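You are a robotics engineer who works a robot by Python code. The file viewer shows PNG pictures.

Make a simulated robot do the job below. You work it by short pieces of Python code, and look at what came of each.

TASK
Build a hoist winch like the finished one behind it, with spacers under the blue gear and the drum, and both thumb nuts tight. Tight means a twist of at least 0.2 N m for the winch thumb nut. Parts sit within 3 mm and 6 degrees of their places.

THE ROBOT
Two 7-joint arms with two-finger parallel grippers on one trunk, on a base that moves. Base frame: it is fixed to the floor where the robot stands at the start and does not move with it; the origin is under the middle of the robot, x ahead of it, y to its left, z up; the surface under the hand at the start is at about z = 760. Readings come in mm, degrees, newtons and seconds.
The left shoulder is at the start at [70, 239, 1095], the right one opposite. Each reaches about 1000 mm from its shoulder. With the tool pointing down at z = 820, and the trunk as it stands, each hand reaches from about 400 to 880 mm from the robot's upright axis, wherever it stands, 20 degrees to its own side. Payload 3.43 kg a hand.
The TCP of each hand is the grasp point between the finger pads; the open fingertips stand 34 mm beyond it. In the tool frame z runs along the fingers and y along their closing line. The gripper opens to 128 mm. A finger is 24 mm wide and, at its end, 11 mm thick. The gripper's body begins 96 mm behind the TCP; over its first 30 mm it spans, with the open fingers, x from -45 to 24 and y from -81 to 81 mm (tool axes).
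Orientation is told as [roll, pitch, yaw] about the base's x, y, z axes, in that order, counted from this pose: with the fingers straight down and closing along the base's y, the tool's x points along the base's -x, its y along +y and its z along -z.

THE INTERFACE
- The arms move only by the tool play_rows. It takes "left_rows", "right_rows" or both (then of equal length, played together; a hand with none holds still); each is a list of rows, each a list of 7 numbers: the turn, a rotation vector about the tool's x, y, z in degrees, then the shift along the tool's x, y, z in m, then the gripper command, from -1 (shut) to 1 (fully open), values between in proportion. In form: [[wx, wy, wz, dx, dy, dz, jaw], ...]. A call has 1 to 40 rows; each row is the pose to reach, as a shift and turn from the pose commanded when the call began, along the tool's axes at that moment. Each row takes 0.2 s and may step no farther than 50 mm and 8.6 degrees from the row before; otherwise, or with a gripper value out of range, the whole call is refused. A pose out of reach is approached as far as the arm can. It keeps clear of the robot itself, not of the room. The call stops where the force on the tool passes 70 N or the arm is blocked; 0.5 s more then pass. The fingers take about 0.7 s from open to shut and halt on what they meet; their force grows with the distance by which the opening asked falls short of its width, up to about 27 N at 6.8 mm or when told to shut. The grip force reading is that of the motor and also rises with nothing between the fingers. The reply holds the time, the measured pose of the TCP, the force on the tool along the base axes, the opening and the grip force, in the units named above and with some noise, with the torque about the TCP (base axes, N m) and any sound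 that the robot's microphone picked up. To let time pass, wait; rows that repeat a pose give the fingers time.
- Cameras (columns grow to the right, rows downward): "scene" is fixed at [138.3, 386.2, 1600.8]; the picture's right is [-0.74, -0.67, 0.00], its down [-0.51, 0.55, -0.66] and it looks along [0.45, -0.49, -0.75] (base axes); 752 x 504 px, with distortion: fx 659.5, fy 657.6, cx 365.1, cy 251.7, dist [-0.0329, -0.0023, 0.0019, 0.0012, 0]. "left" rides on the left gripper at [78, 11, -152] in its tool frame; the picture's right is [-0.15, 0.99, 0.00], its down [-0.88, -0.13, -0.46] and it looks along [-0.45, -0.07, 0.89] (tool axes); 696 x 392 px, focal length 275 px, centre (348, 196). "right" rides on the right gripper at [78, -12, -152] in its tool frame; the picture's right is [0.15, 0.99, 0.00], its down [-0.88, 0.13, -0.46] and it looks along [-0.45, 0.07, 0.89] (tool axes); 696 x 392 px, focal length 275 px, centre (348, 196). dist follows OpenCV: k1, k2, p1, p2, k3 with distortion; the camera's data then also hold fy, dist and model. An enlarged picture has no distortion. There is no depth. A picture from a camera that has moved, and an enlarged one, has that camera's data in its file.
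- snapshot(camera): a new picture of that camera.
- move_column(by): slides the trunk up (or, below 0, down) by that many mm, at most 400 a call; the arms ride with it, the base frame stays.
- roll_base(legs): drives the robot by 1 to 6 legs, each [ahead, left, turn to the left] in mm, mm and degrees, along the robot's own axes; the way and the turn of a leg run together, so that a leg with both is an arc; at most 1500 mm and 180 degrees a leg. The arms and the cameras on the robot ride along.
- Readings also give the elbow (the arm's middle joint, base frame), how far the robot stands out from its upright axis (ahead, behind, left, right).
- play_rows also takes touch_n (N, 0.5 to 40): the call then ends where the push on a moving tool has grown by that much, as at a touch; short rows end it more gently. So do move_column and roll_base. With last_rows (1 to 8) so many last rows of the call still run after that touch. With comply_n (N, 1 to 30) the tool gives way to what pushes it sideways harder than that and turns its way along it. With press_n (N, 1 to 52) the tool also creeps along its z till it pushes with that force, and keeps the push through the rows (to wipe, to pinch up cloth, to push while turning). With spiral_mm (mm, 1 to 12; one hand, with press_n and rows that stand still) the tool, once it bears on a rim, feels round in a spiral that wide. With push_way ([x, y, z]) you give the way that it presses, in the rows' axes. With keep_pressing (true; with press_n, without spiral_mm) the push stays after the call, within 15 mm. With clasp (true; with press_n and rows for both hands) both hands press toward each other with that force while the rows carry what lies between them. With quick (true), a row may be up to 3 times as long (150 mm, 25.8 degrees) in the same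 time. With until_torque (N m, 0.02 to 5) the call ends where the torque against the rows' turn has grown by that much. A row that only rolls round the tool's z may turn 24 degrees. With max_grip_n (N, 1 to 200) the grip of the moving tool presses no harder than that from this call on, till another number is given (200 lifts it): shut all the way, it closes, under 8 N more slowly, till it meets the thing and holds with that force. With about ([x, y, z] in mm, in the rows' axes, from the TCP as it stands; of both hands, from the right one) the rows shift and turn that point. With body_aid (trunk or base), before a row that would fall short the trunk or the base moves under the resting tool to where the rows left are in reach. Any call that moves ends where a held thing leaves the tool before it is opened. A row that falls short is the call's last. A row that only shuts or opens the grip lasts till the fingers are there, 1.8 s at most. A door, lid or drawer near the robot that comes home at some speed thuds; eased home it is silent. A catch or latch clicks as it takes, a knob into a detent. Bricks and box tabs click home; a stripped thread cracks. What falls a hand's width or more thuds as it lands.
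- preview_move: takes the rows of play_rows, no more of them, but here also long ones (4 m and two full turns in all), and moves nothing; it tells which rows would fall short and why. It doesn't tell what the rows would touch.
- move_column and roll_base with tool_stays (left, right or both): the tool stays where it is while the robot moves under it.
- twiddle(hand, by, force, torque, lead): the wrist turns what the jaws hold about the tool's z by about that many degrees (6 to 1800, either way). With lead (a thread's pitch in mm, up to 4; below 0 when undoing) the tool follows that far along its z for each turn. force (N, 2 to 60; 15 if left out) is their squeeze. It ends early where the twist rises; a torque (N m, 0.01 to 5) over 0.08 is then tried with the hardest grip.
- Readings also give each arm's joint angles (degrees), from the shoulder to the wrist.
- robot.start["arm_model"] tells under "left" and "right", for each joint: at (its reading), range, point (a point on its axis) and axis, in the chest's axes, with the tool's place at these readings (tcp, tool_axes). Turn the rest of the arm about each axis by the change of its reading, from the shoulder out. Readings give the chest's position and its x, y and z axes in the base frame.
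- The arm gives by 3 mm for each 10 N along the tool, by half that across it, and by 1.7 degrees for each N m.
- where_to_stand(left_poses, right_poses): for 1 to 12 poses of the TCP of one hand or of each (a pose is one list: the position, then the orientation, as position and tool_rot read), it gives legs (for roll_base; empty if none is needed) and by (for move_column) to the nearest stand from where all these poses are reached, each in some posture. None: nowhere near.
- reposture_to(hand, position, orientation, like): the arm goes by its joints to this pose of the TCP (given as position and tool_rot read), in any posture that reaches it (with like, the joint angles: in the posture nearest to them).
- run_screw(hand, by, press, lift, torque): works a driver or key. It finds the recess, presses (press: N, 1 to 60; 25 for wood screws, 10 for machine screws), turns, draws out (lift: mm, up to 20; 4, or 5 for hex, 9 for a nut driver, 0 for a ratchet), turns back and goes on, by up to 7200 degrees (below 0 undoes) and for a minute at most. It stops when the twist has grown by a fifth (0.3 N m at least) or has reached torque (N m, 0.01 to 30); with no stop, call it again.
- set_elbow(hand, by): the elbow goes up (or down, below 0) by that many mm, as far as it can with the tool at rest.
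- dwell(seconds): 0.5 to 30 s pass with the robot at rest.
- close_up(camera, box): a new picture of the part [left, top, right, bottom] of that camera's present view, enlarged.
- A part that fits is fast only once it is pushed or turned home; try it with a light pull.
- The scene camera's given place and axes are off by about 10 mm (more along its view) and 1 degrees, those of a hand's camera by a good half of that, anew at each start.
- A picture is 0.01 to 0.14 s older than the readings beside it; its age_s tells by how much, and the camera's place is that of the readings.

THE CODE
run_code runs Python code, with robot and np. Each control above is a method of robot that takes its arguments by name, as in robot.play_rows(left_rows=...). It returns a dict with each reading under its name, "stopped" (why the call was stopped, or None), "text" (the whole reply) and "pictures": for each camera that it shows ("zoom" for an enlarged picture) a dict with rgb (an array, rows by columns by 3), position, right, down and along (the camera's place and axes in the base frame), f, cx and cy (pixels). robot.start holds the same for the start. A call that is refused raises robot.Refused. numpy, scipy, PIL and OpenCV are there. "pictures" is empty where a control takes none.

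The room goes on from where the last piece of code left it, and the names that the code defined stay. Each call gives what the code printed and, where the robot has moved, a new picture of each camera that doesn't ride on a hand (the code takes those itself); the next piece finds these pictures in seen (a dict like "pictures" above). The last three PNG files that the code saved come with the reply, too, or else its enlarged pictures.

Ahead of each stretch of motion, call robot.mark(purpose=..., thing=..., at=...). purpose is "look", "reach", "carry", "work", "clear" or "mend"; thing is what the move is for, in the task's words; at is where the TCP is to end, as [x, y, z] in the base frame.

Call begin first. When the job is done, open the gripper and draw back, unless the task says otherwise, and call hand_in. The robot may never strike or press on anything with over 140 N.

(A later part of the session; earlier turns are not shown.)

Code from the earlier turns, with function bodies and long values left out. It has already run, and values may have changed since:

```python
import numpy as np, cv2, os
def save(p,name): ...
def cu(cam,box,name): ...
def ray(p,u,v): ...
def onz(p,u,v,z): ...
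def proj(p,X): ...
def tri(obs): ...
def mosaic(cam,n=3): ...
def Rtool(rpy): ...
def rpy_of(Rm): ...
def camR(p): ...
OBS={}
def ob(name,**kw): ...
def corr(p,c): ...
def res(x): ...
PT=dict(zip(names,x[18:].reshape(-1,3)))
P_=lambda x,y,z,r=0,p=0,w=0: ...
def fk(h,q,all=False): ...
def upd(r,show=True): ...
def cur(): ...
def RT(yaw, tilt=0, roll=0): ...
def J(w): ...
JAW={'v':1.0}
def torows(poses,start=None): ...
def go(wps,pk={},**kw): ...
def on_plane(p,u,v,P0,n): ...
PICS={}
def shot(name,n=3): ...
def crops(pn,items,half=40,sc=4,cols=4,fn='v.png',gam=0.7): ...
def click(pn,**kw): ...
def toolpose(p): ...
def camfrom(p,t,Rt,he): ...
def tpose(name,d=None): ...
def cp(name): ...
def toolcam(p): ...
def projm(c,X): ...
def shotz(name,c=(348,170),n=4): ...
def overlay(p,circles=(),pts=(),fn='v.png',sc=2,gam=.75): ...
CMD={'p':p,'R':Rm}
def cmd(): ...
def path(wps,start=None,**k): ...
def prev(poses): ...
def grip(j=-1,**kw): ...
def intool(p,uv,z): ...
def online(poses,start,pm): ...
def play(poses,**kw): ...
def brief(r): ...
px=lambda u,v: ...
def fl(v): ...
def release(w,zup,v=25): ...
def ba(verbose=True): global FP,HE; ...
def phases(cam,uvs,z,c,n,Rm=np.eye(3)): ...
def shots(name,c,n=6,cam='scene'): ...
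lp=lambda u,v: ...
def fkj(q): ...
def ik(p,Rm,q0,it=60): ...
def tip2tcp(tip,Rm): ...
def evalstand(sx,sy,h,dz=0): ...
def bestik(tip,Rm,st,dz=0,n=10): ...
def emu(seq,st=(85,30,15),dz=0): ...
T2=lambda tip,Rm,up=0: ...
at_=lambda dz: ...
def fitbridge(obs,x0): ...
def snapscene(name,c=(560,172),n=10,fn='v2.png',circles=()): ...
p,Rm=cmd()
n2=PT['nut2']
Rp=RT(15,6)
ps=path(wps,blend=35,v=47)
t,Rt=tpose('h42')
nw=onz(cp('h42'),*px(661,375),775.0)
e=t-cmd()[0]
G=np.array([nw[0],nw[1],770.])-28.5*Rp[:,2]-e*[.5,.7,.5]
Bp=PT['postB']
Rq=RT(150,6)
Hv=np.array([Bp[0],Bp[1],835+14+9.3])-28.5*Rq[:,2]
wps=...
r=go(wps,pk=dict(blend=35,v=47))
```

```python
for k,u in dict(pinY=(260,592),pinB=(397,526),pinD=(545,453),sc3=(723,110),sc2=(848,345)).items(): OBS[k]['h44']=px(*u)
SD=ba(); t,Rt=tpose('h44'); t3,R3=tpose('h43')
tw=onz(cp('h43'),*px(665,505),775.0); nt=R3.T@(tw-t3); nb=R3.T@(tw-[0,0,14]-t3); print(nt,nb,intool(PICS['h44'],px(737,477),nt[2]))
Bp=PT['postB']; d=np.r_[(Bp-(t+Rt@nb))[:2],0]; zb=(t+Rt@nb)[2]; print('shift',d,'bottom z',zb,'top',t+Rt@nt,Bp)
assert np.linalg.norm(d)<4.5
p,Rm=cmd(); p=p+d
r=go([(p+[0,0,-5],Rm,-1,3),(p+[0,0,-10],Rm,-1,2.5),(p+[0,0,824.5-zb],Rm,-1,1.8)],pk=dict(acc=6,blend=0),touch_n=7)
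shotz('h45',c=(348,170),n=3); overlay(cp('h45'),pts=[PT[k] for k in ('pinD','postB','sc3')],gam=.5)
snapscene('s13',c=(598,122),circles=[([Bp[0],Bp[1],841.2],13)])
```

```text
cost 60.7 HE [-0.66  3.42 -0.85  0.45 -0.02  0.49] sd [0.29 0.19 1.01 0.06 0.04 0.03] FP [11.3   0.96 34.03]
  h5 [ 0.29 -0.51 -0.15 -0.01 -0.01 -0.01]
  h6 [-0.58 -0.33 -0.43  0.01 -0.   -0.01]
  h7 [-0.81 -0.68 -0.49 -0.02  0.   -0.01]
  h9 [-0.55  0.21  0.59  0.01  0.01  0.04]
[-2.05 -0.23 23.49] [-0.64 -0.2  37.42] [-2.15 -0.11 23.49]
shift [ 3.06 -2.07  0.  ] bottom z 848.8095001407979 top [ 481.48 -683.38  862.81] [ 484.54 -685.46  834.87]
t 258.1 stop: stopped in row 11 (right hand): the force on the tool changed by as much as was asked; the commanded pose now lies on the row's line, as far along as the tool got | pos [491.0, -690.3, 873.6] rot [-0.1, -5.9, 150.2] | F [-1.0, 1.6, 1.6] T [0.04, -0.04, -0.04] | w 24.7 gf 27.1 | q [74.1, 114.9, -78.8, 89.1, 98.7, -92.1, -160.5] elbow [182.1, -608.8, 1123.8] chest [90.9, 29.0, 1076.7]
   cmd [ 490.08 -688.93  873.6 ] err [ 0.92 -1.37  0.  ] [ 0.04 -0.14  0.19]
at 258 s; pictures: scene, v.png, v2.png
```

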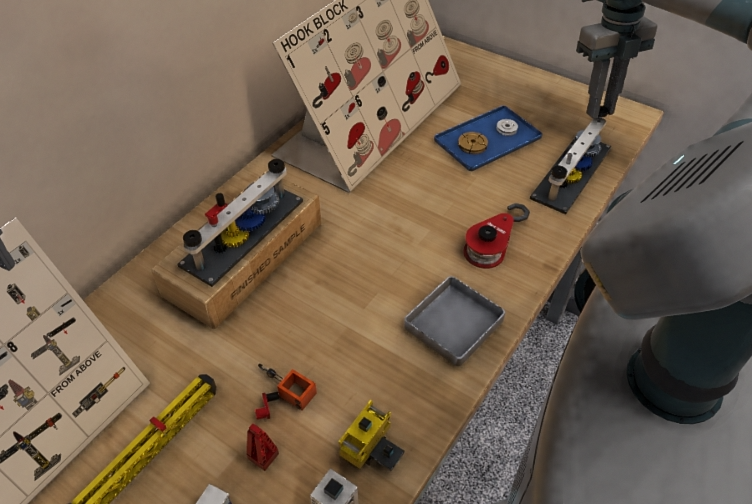

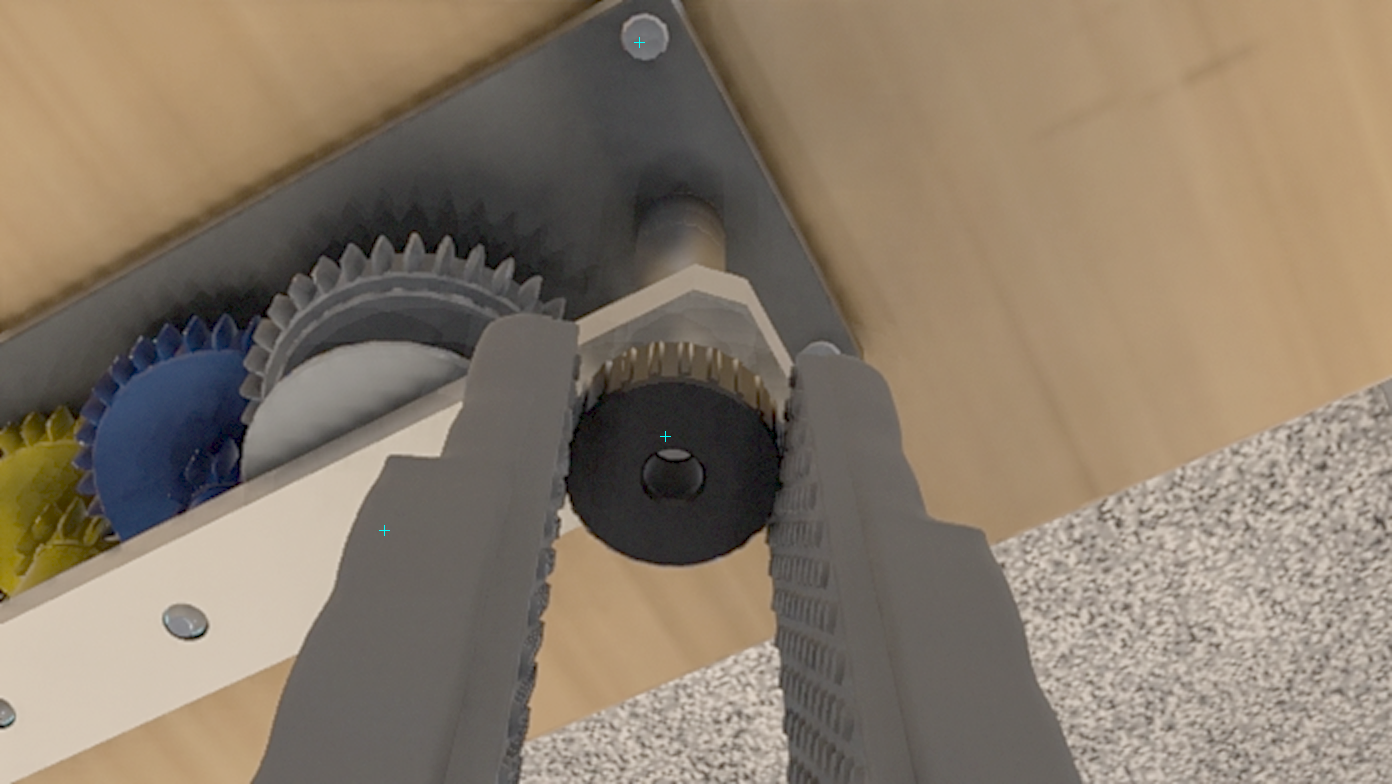

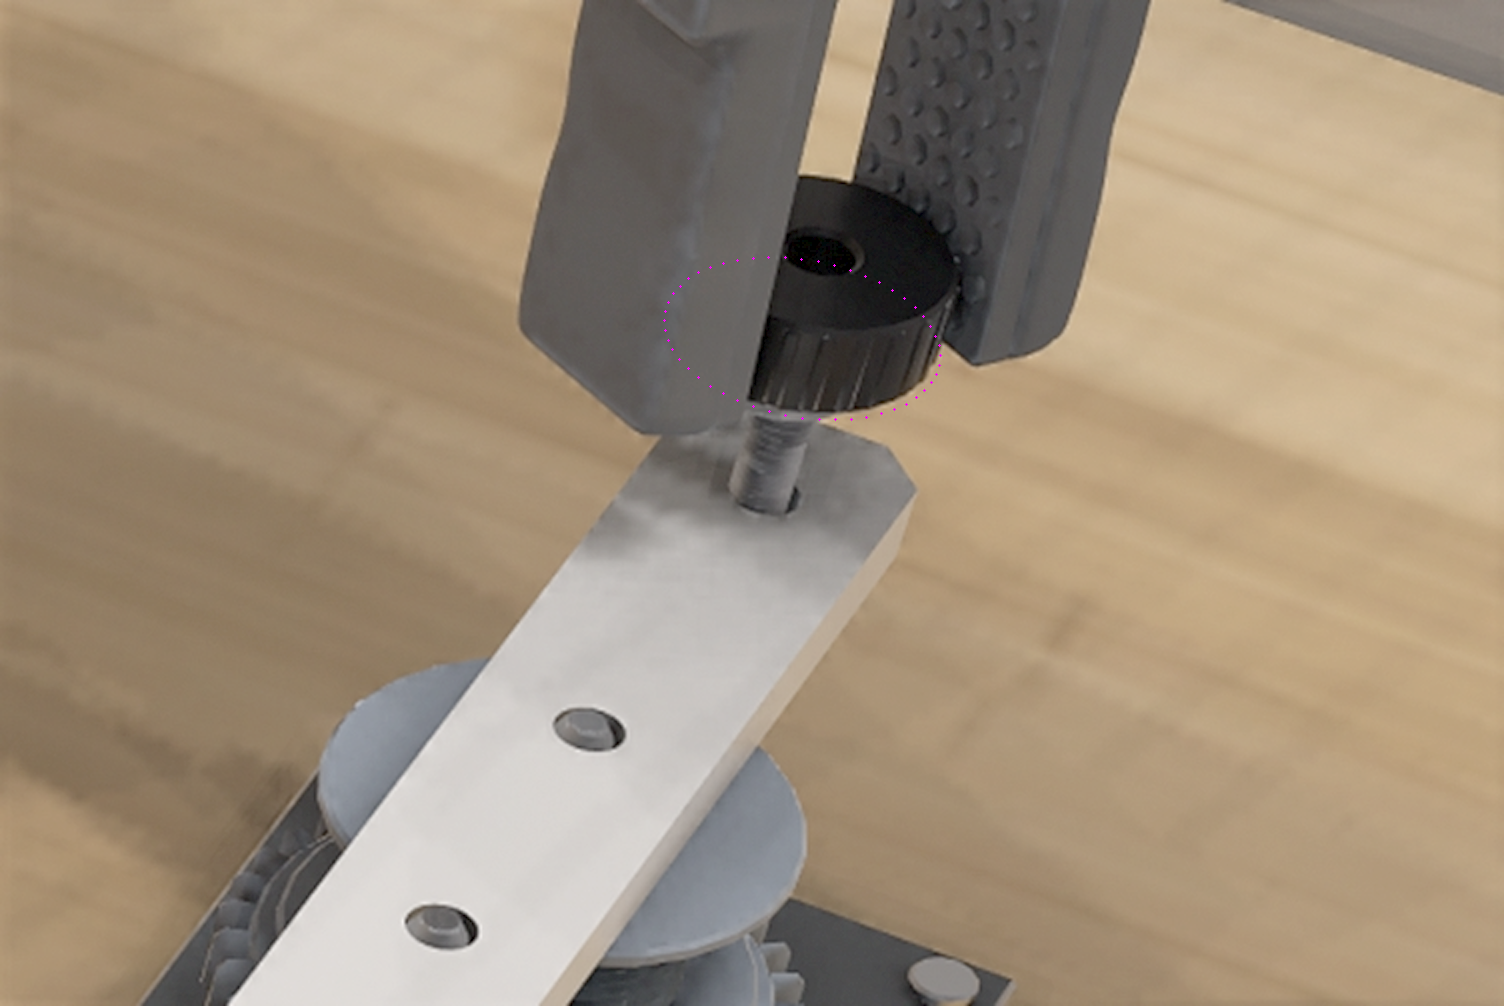

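```python
for k,u in dict(pinB=(185,622),sc3=(645,37)).items(): OBS[k]['h45']=px(*u)
SD=ba(False); t,Rt=tpose('h45'); print('tool',t,'cmd',cmd()[0]); print('top',t+Rt@nt,'bottom',t+Rt@nb,'stud',PT['postB'])
print('tri',tri([(cp('h45'),*px(673,476)),(cp('s13'),*px(822,252))]))
print('scene pins check',onz(cp('s13'),*px(589,726),824),PT['pinD'])
```

```text
tool [ 489.94 -689.27  873.08] cmd [ 490.08 -688.93  873.6 ]
top [ 486.22 -686.8   849.93] bottom [ 486.21 -686.78  835.93] stud [ 484.59 -685.56  834.7 ]
tri (array([ 485.91, -686.86,  849.6 ]), [0.3, 0.3])
scene pins check [ 478.6  -640.27  824.  ] [ 479.75 -641.21  823.7 ]
at 258 s; pictures: none, as the robot has not moved
```

```python
p,Rm=cmd(); p=p+[-1.4,1.1,0]
ps=[(p+[0,0,.6],Rm,-1),(p+[0,0,.3],Rm,-1)]+[(p+[0,0,-z],Rm,-1) for z in np.arange(1.2,13,1.6)]
r=play(ps,touch_n=7)
snapscene('s14',c=(598,122),circles=[([Bp[0],Bp[1],841.2],13)])
```

```text
t 260.8 stop: stopped in row 10 (right hand): the force on the tool changed by as much as was asked; the commanded pose now lies on the row's line, as far along as the tool got | pos [489.1, -687.6, 865.6] rot [-0.1, -5.9, 150.1] | F [-0.6, -1.2, 1.0] T [-0.02, 0.0, 0.02] | w 24.7 gf 27.2 | q [74.0, 115.1, -80.1, 89.8, 98.8, -90.8, -160.2] elbow [179.5, -602.6, 1124.9] chest [90.7, 28.9, 1076.7]
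   cmd [ 488.68 -687.83  865.6 ] err [0.42 0.23 0.  ] [ 0.04 -0.14  0.09]
at 261 s; pictures: scene, v2.png
```

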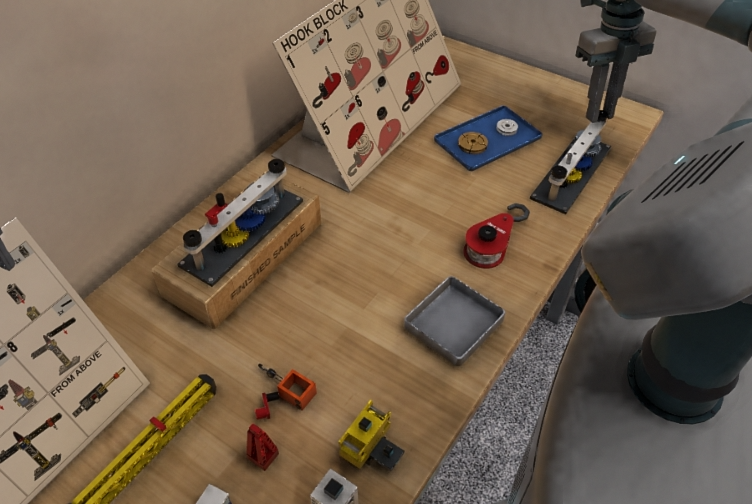

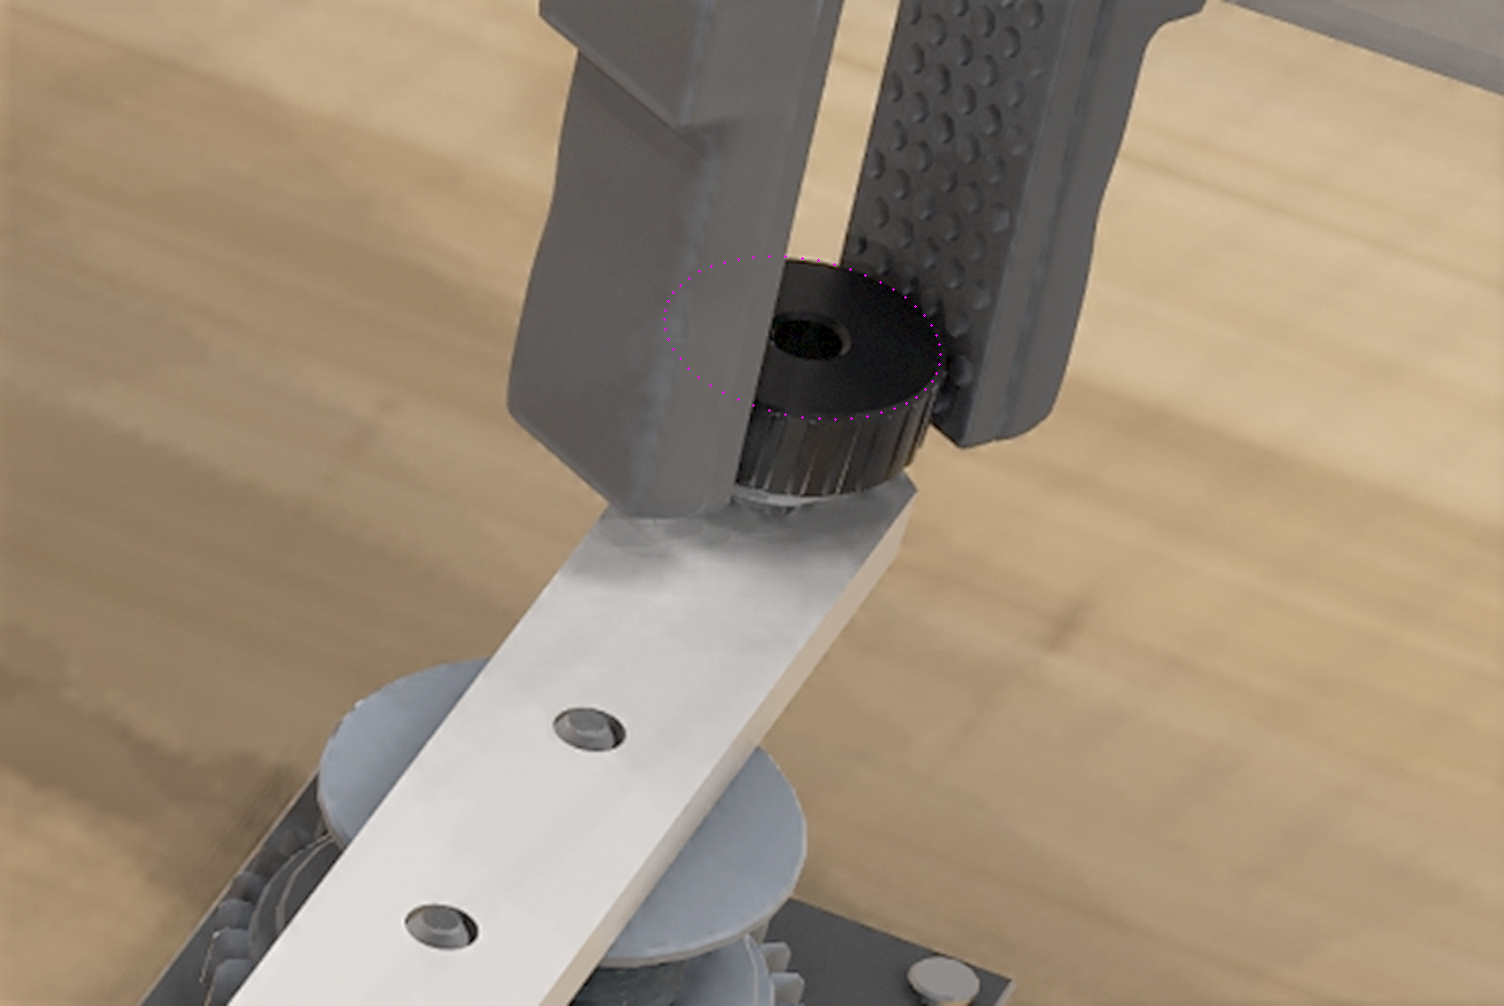

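```python
robot.mark(purpose='work',thing='thumb nut',at=[484.8,-685.5,861])
p,Rm=cmd(); C=np.array([484.85,-685.5,865.0]); R0=RT(148)
ps=[(p,Rm,J(34))]+path([(C,R0,J(34))],v=12,wv=2.5,acc=8)
ps=[(a,b,J(34)) for a,b,_ in ps]
r=play(ps)
ST_=[4,12,26,46,68,90,112,134,156,178,200,222,244,264,281,293,300,303]
def stroke(angs=ST_,**kw):
    rows=[[0,0,0,0,0,0,-1]]+[[0,0,float(a),0,0,0,-1] for a in angs]
    r=robot.play_rows(right_rows=rows,**kw); JAW['v']=-1; return upd(r)
def unwind(total,dz=0):
    angs=[0,5,18,40]+list(np.arange(63,total-25,23.))+[total-22,total-8,total]
    angs=[a for i,a in enumerate(angs) if i==0 or a>angs[i-1]]
    rows=[[0,0,-float(a),0,0,dz/1000 if i else 0,J(33)] for i,a in enumerate(angs)]
    r=robot.play_rows(right_rows=rows); JAW['v']=J(33); return upd(r)
r=stroke(press_n=4,until_torque=.15)
snapscene('s15',c=(598,122),circles=[([Bp[0],Bp[1],840.4],13)])
```

```text
t 262.5 stop: None | pos [483.6, -684.1, 864.3] rot [0.1, 0.0, 148.2] | F [0.5, -0.3, -0.1] T [0.01, 0.02, -0.03] | w 33.5 gf 0.1 | q [75.5, 118.9, -81.4, 95.6, 96.4, -84.9, -156.2] elbow [152.4, -603.5, 1127.8] chest [90.7, 28.9, 1076.8]
   cmd [ 484.85 -685.5   865.  ] err [-1.25  1.4  -0.7 ] [-0.08  0.05  0.2 ]
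t 268.1 stop: None | pos [485.3, -685.4, 863.5] rot [0.3, -0.1, -154.7] | F [0.4, -1.2, 3.4] T [0.02, 0.04, 0.04] | w 24.7 gf 27.4 | q [42.3, 122.8, -73.0, 95.7, 113.2, -63.9, 141.1] elbow [188.2, -582.0, 1239.0] chest [90.8, 29.2, 1076.8]
at 268 s; pictures: scene, v2.png
```

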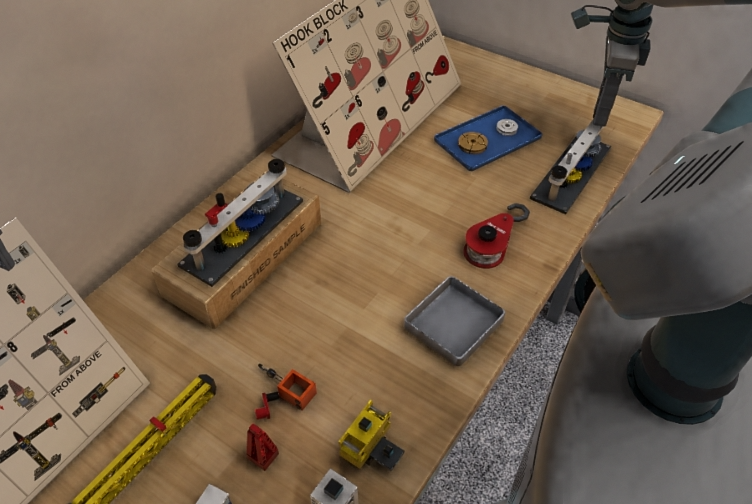

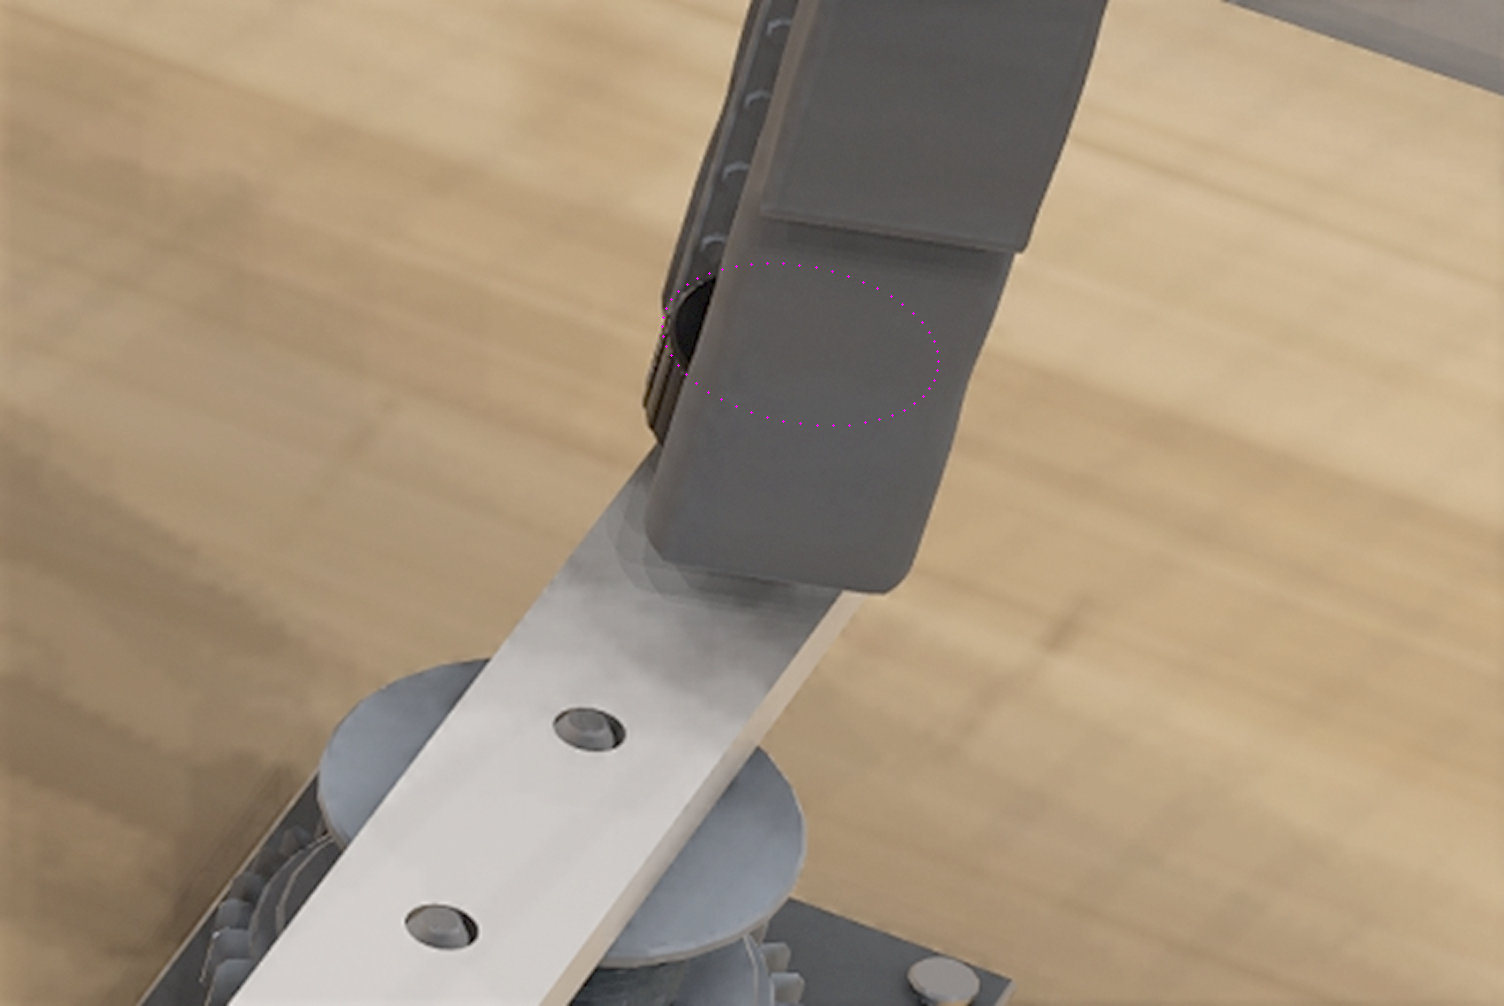

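```python
S2=[4,12,26,46,68,90,112,134,156,178,200,222,244,262,277,286,290]
for i in range(3):
    r=unwind(290)
    if i==0: snapscene('s16',c=(598,122),circles=[([Bp[0],Bp[1],840.4],13)],fn='v1.png')
    if r['stopped']: break
    r=stroke(S2,press_n=3,until_torque=.15)
    if r['stopped'] or r['right_position'][2]<859.5: break
snapscene('s17',c=(598,122),circles=[([Bp[0],Bp[1],838],13)])
shotz('h46',c=(348,170),n=4); t,Rt=tpose('h46'); overlay(toolcam(PICS['h46']),[([0,0,t[2]-838],12.8)],[[0,0,t[2]-834.7]],gam=.5)
```

```text
t 272.0 stop: None | pos [482.7, -685.4, 862.2] rot [0.1, 0.0, 135.1] | F [0.2, 0.3, -0.8] T [0.01, 0.01, -0.02] | w 32.6 gf 0.1 | q [70.0, 119.3, -80.3, 95.8, 98.8, -81.1, -143.5] elbow [156.2, -601.0, 1148.6] chest [90.4, 29.5, 1079.4]
t 277.8 stop: None | pos [484.1, -686.7, 861.6] rot [0.3, 0.0, -155.0] | F [0.6, -2.6, 3.3] T [0.0, 0.02, 0.01] | w 24.7 gf 27.1 | q [33.8, 124.2, -72.1, 95.7, 119.1, -57.9, 138.2] elbow [205.3, -571.4, 1261.3] chest [90.4, 29.7, 1079.4]
t 281.7 stop: None | pos [484.2, -686.5, 859.6] rot [-0.1, 0.1, 135.4] | F [0.0, -1.6, 0.1] T [0.0, 0.04, 0.0] | w 32.7 gf 0.0 | q [66.4, 119.5, -79.5, 95.6, 100.6, -78.5, -144.2] elbow [158.8, -603.2, 1157.3] chest [90.4, 29.4, 1079.0]
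t 287.3 stop: None | pos [484.6, -687.1, 858.1] rot [0.2, 0.2, -154.9] | F [2.7, 0.2, 3.6] T [-0.07, -0.09, 0.03] | w 24.4 gf 28.0 | q [27.2, 125.3, -71.4, 95.7, 124.5, -53.2, 134.7] elbow [221.1, -564.1, 1281.3] chest [90.7, 30.0, 1079.0]
at 287 s; pictures: scene, v1.png, v2.png, v.png
```

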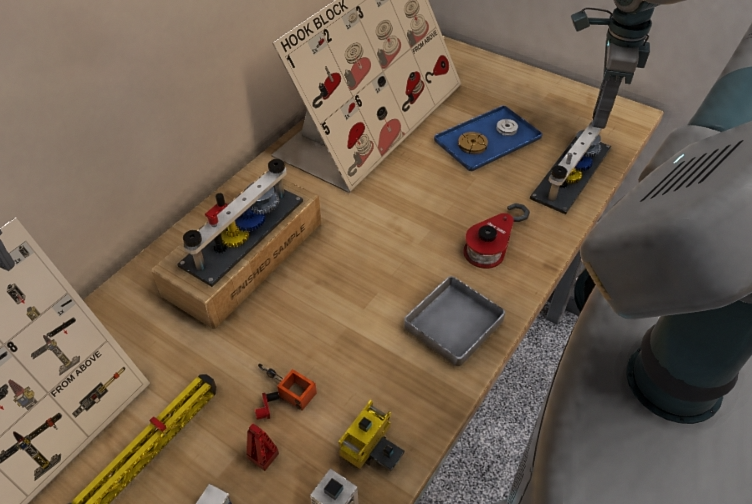

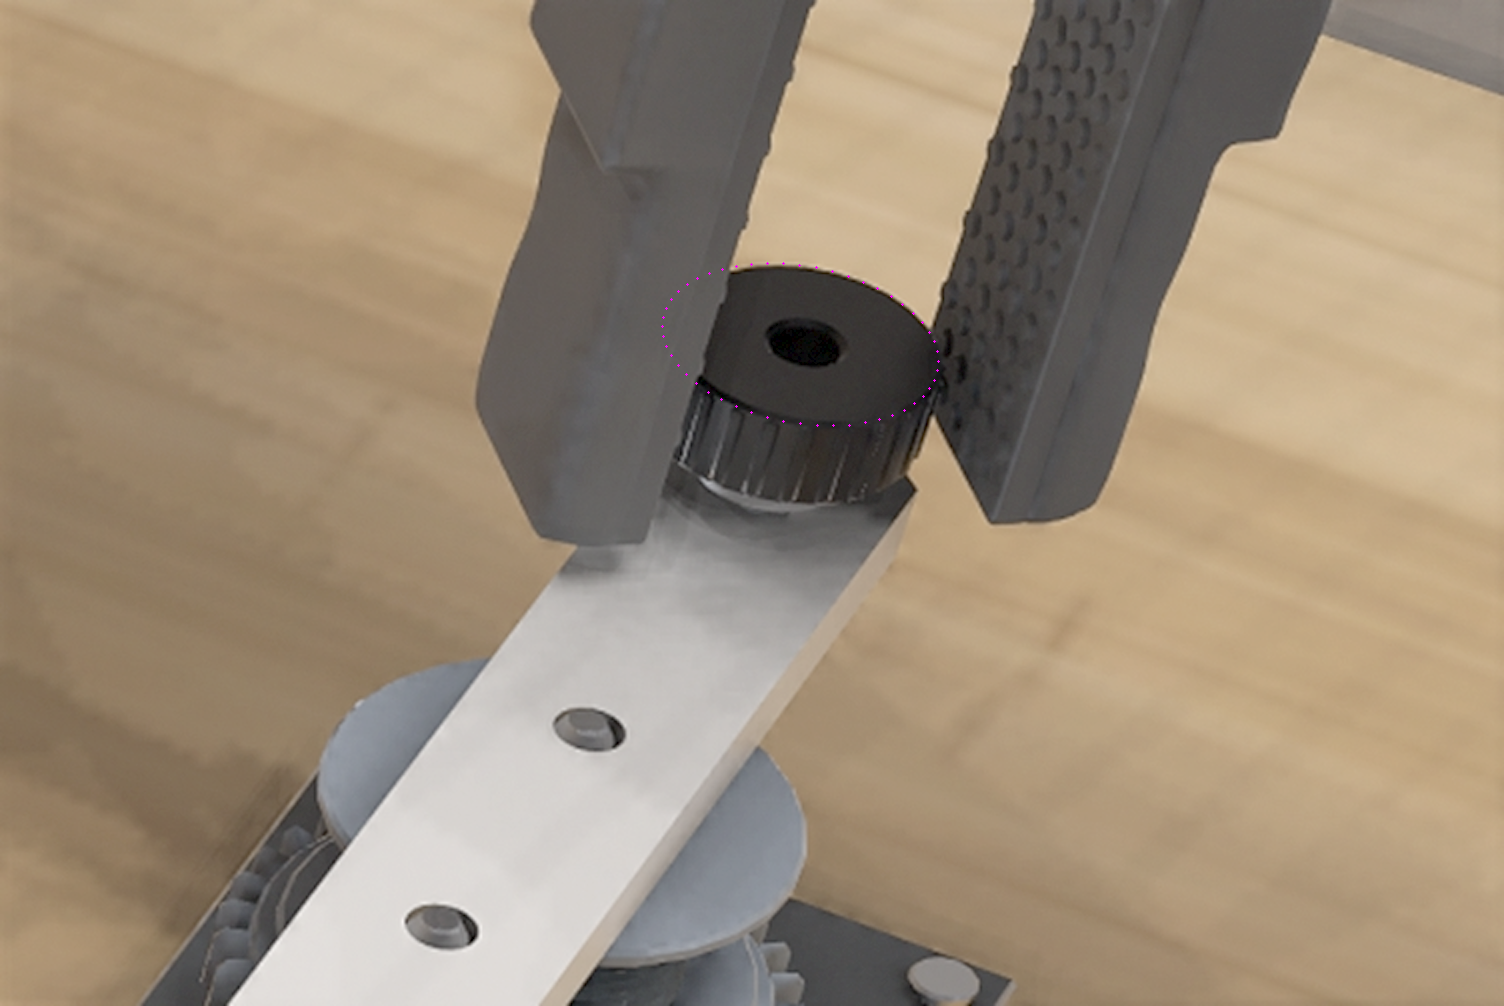

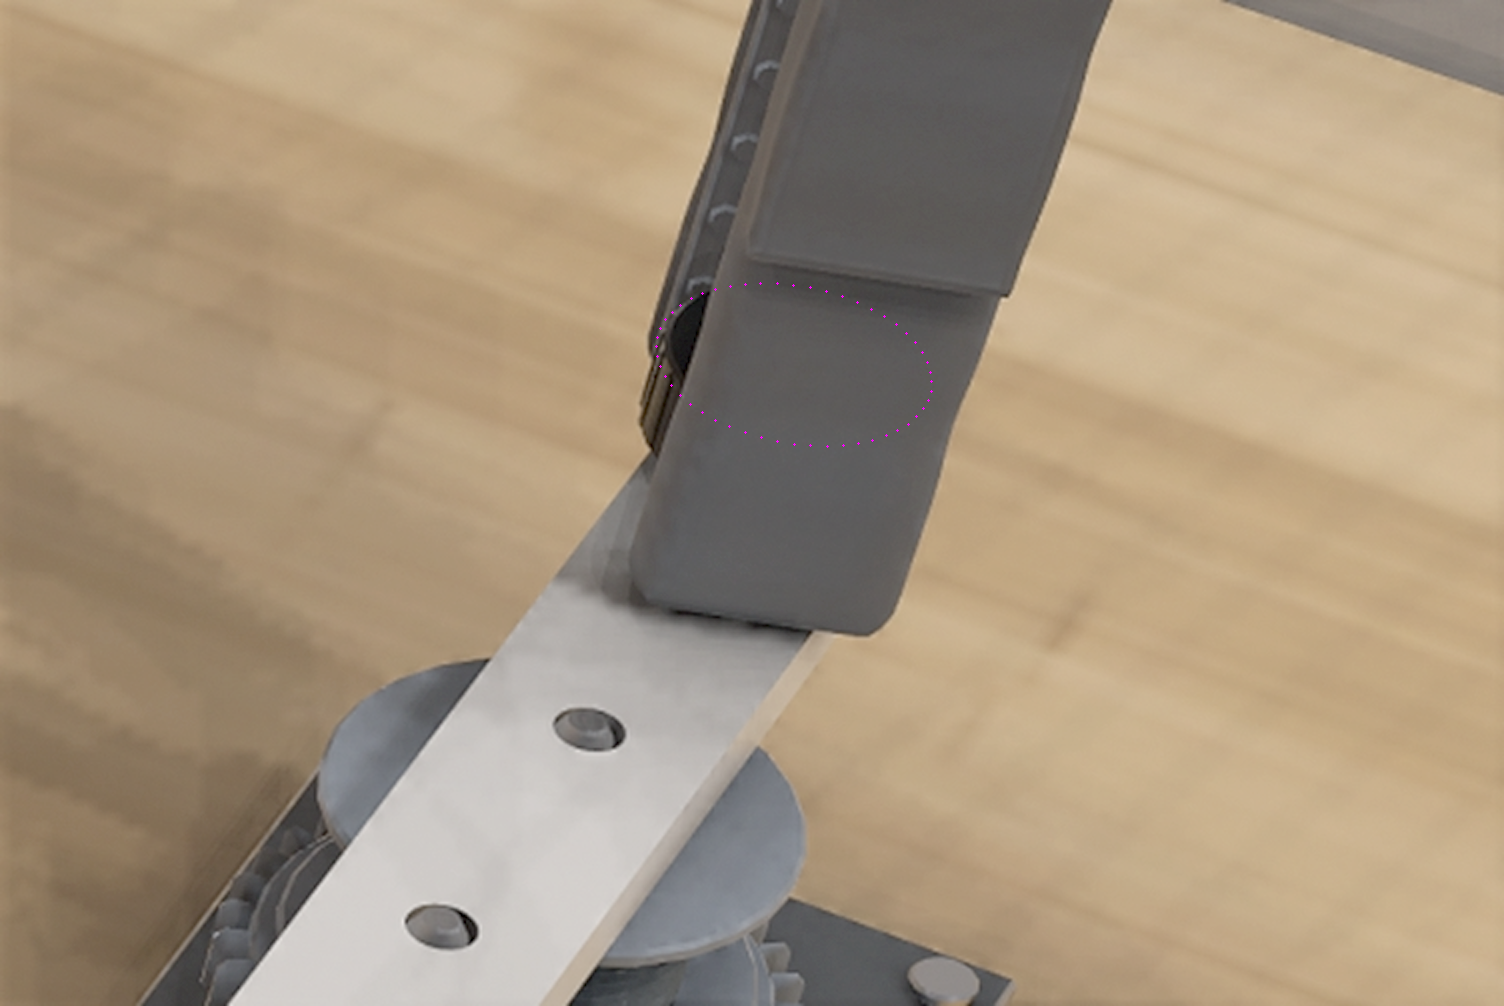

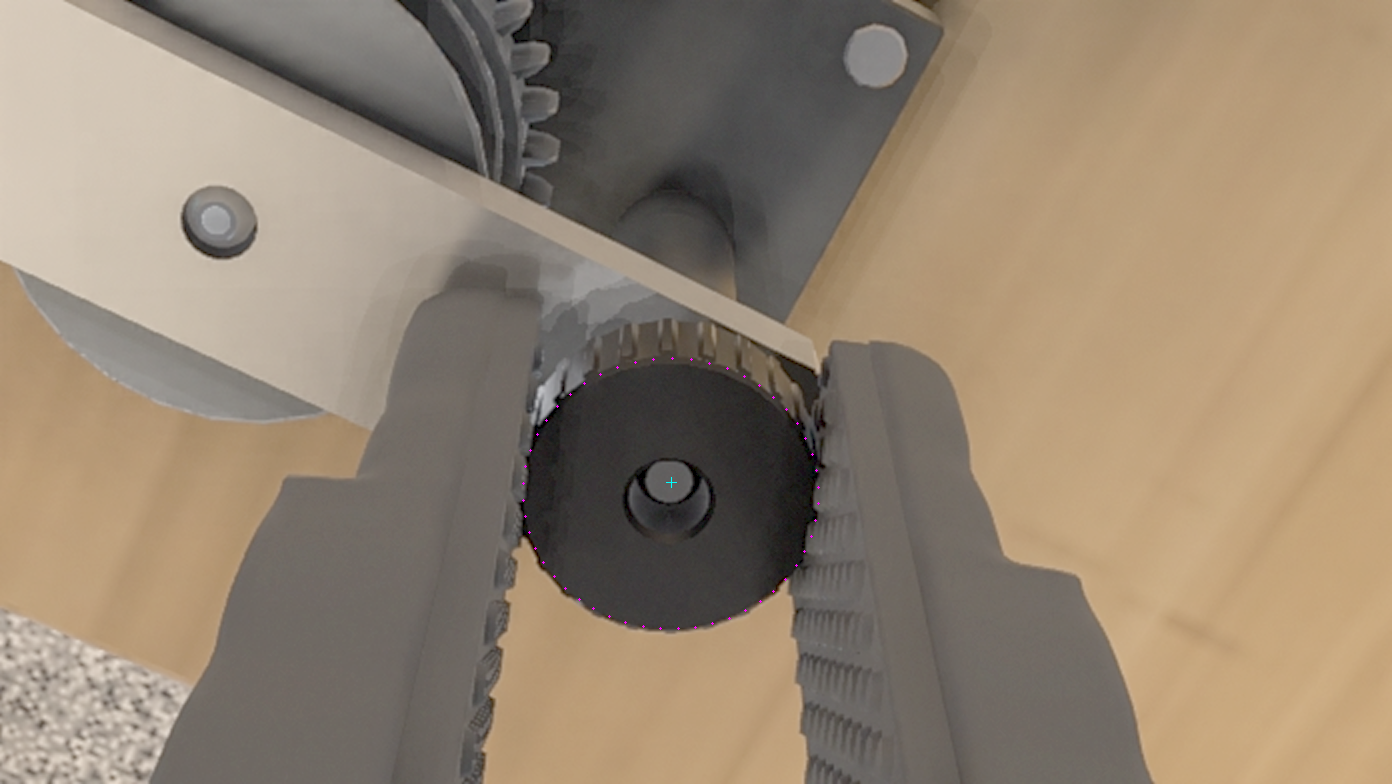

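```python
r=unwind(290,dz=-4.8)
r=stroke(S2,press_n=3,until_torque=.15)
if not r['stopped']:
    r=unwind(290,dz=-1.8)
    snapscene('s18',c=(598,122),circles=[([Bp[0],Bp[1],837.5],13)],fn='v1.png')
    S3=[4,12,26,44,62,80,98,116,134,150,166,182,196,210,222,234,246,258,270,280,287,290]
    r=stroke(S3,press_n=2,until_torque=.2)
snapscene('s19',c=(598,122),circles=[([Bp[0],Bp[1],837.2],13)])
```

```text
t 291.4 stop: None | pos [484.4, -685.8, 862.8] rot [0.0, 0.4, 135.3] | F [0.4, 0.6, -0.1] T [-0.01, -0.01, -0.02] | w 32.4 gf 0.0 | q [64.8, 119.9, -78.8, 95.9, 101.1, -77.6, -144.2] elbow [158.5, -602.8, 1161.4] chest [91.2, 29.8, 1077.8]
t 296.9 stop: None | pos [483.9, -686.9, 860.1] rot [0.2, 0.0, -154.6] | F [1.3, 1.6, 4.4] T [0.06, 0.07, 0.02] | w 25.0 gf 27.7 | q [23.8, 125.9, -70.8, 95.5, 127.3, -51.6, 132.7] elbow [233.8, -556.9, 1290.4] chest [92.3, 29.1, 1078.9]
t 301.7 stop: None | pos [484.8, -685.8, 861.0] rot [0.3, 0.1, 135.2] | F [-0.4, 0.3, 0.5] T [-0.02, 0.0, -0.01] | w 32.6 gf 0.1 | q [62.6, 119.9, -78.4, 95.8, 102.1, -76.3, -144.3] elbow [160.5, -601.1, 1172.4] chest [91.4, 30.1, 1079.0]
t 308.7 stop: stopped in row 22 (right hand): the torque grew by the amount asked; the commanded pose is now the measured one | pos [484.1, -686.1, 859.9] rot [0.2, -0.1, -142.3] | F [-0.3, -1.0, 0.8] T [-0.04, -0.05, -0.17] | w 24.9 gf 26.9 | q [22.6, 126.1, -70.8, 95.6, 128.4, -50.8, 119.7] elbow [236.2, -555.8, 1293.6] chest [91.4, 30.2, 1079.0]
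at 309 s; pictures: scene, v1.png, v2.png
```

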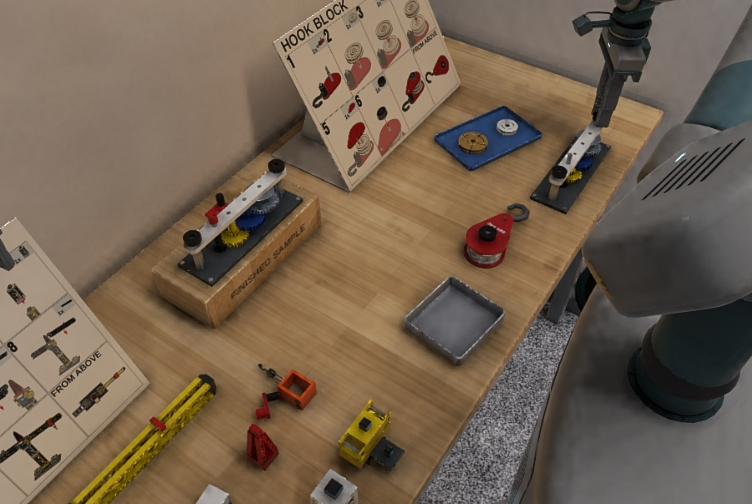

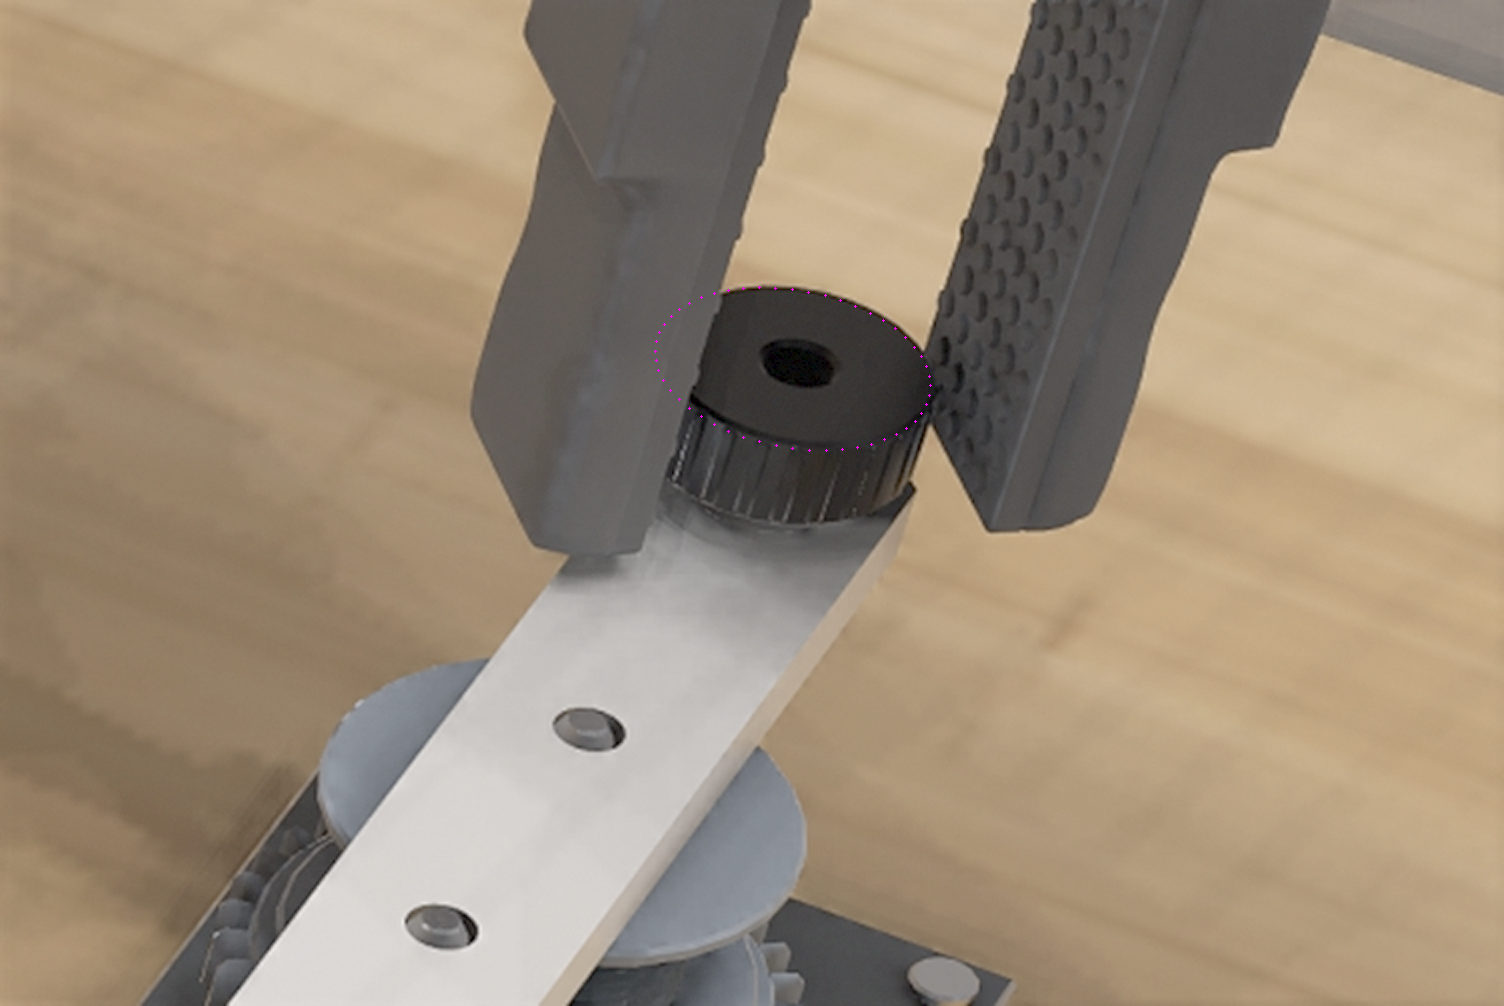

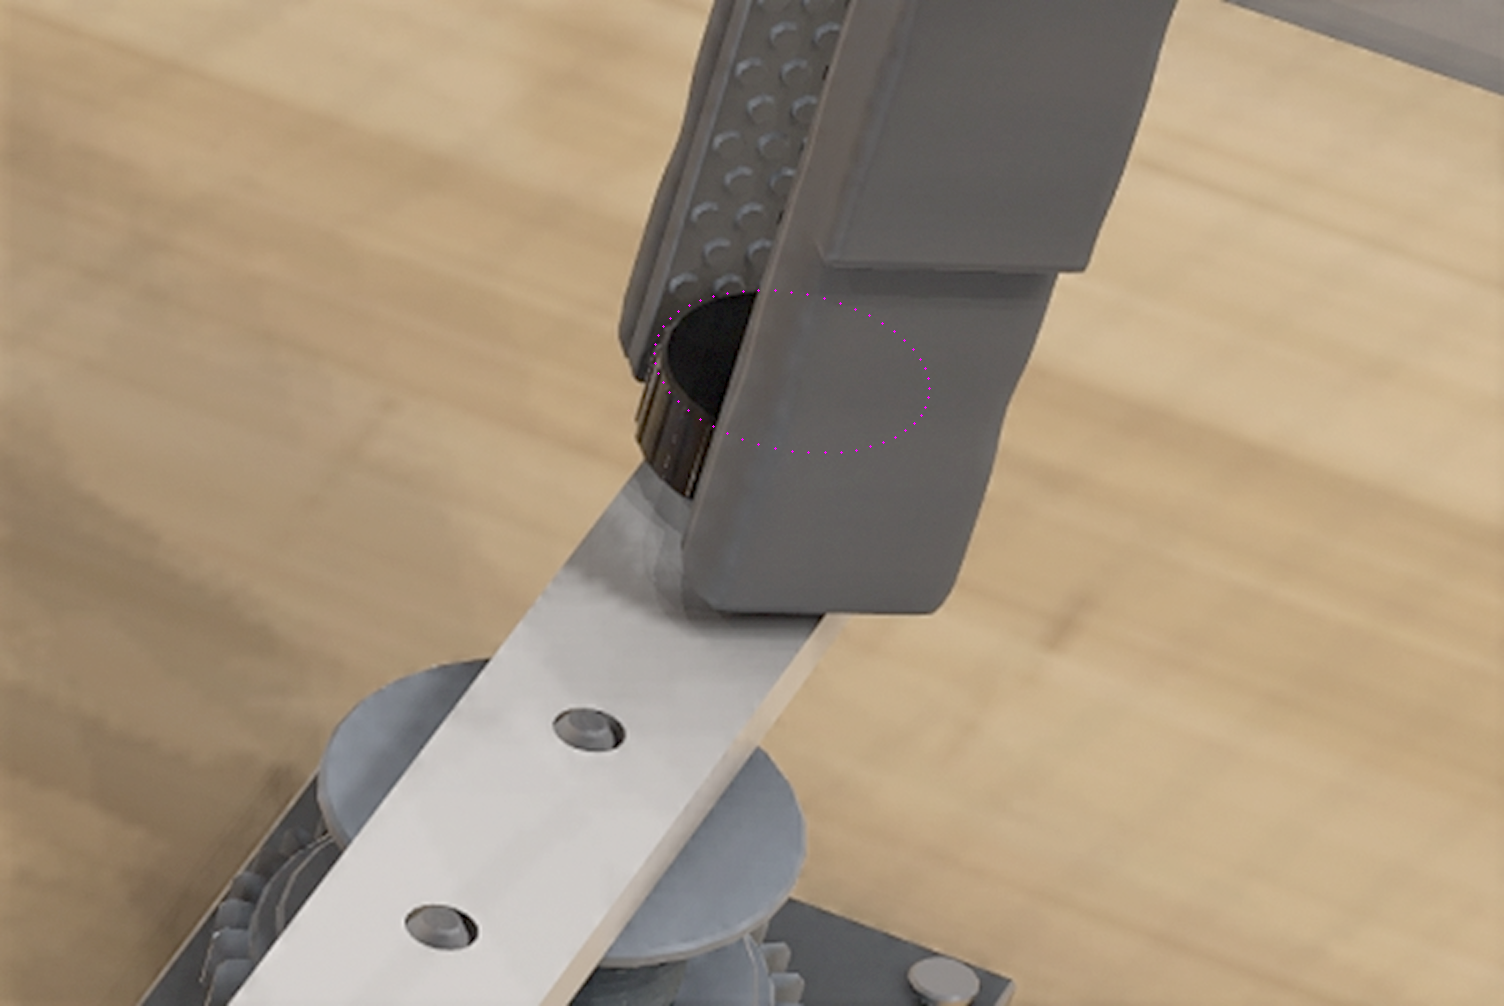

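```python
shotz('h47',c=(348,170),n=6); overlay(toolcam(PICS['h47']),gam=.45,fn='v0.png')
rows=[[0,0,float(a),0,0,0,-1] for a in (2,5,9,13,17,21,25,29,33,36,38)]
r=robot.play_rows(right_rows=rows,until_torque=.65); upd(r)
shotz('h48',c=(348,170),n=6); overlay(toolcam(PICS['h48']),gam=.45,fn='v1.png')
snapscene('s20',c=(598,122),circles=[([Bp[0],Bp[1],837.2],13)])
```

```text
t 311.5 stop: None | pos [484.6, -684.4, 859.2] rot [0.1, 0.1, -179.4] | F [0.4, 2.5, 0.2] T [0.02, -0.02, 0.16] | w 24.9 gf 26.9 | q [14.3, 127.9, -70.4, 95.7, 137.3, -45.8, 150.7] elbow [260.1, -541.5, 1315.9] chest [91.8, 30.6, 1079.0]
at 312 s; pictures: scene, v0.png, v1.png, v2.png
```

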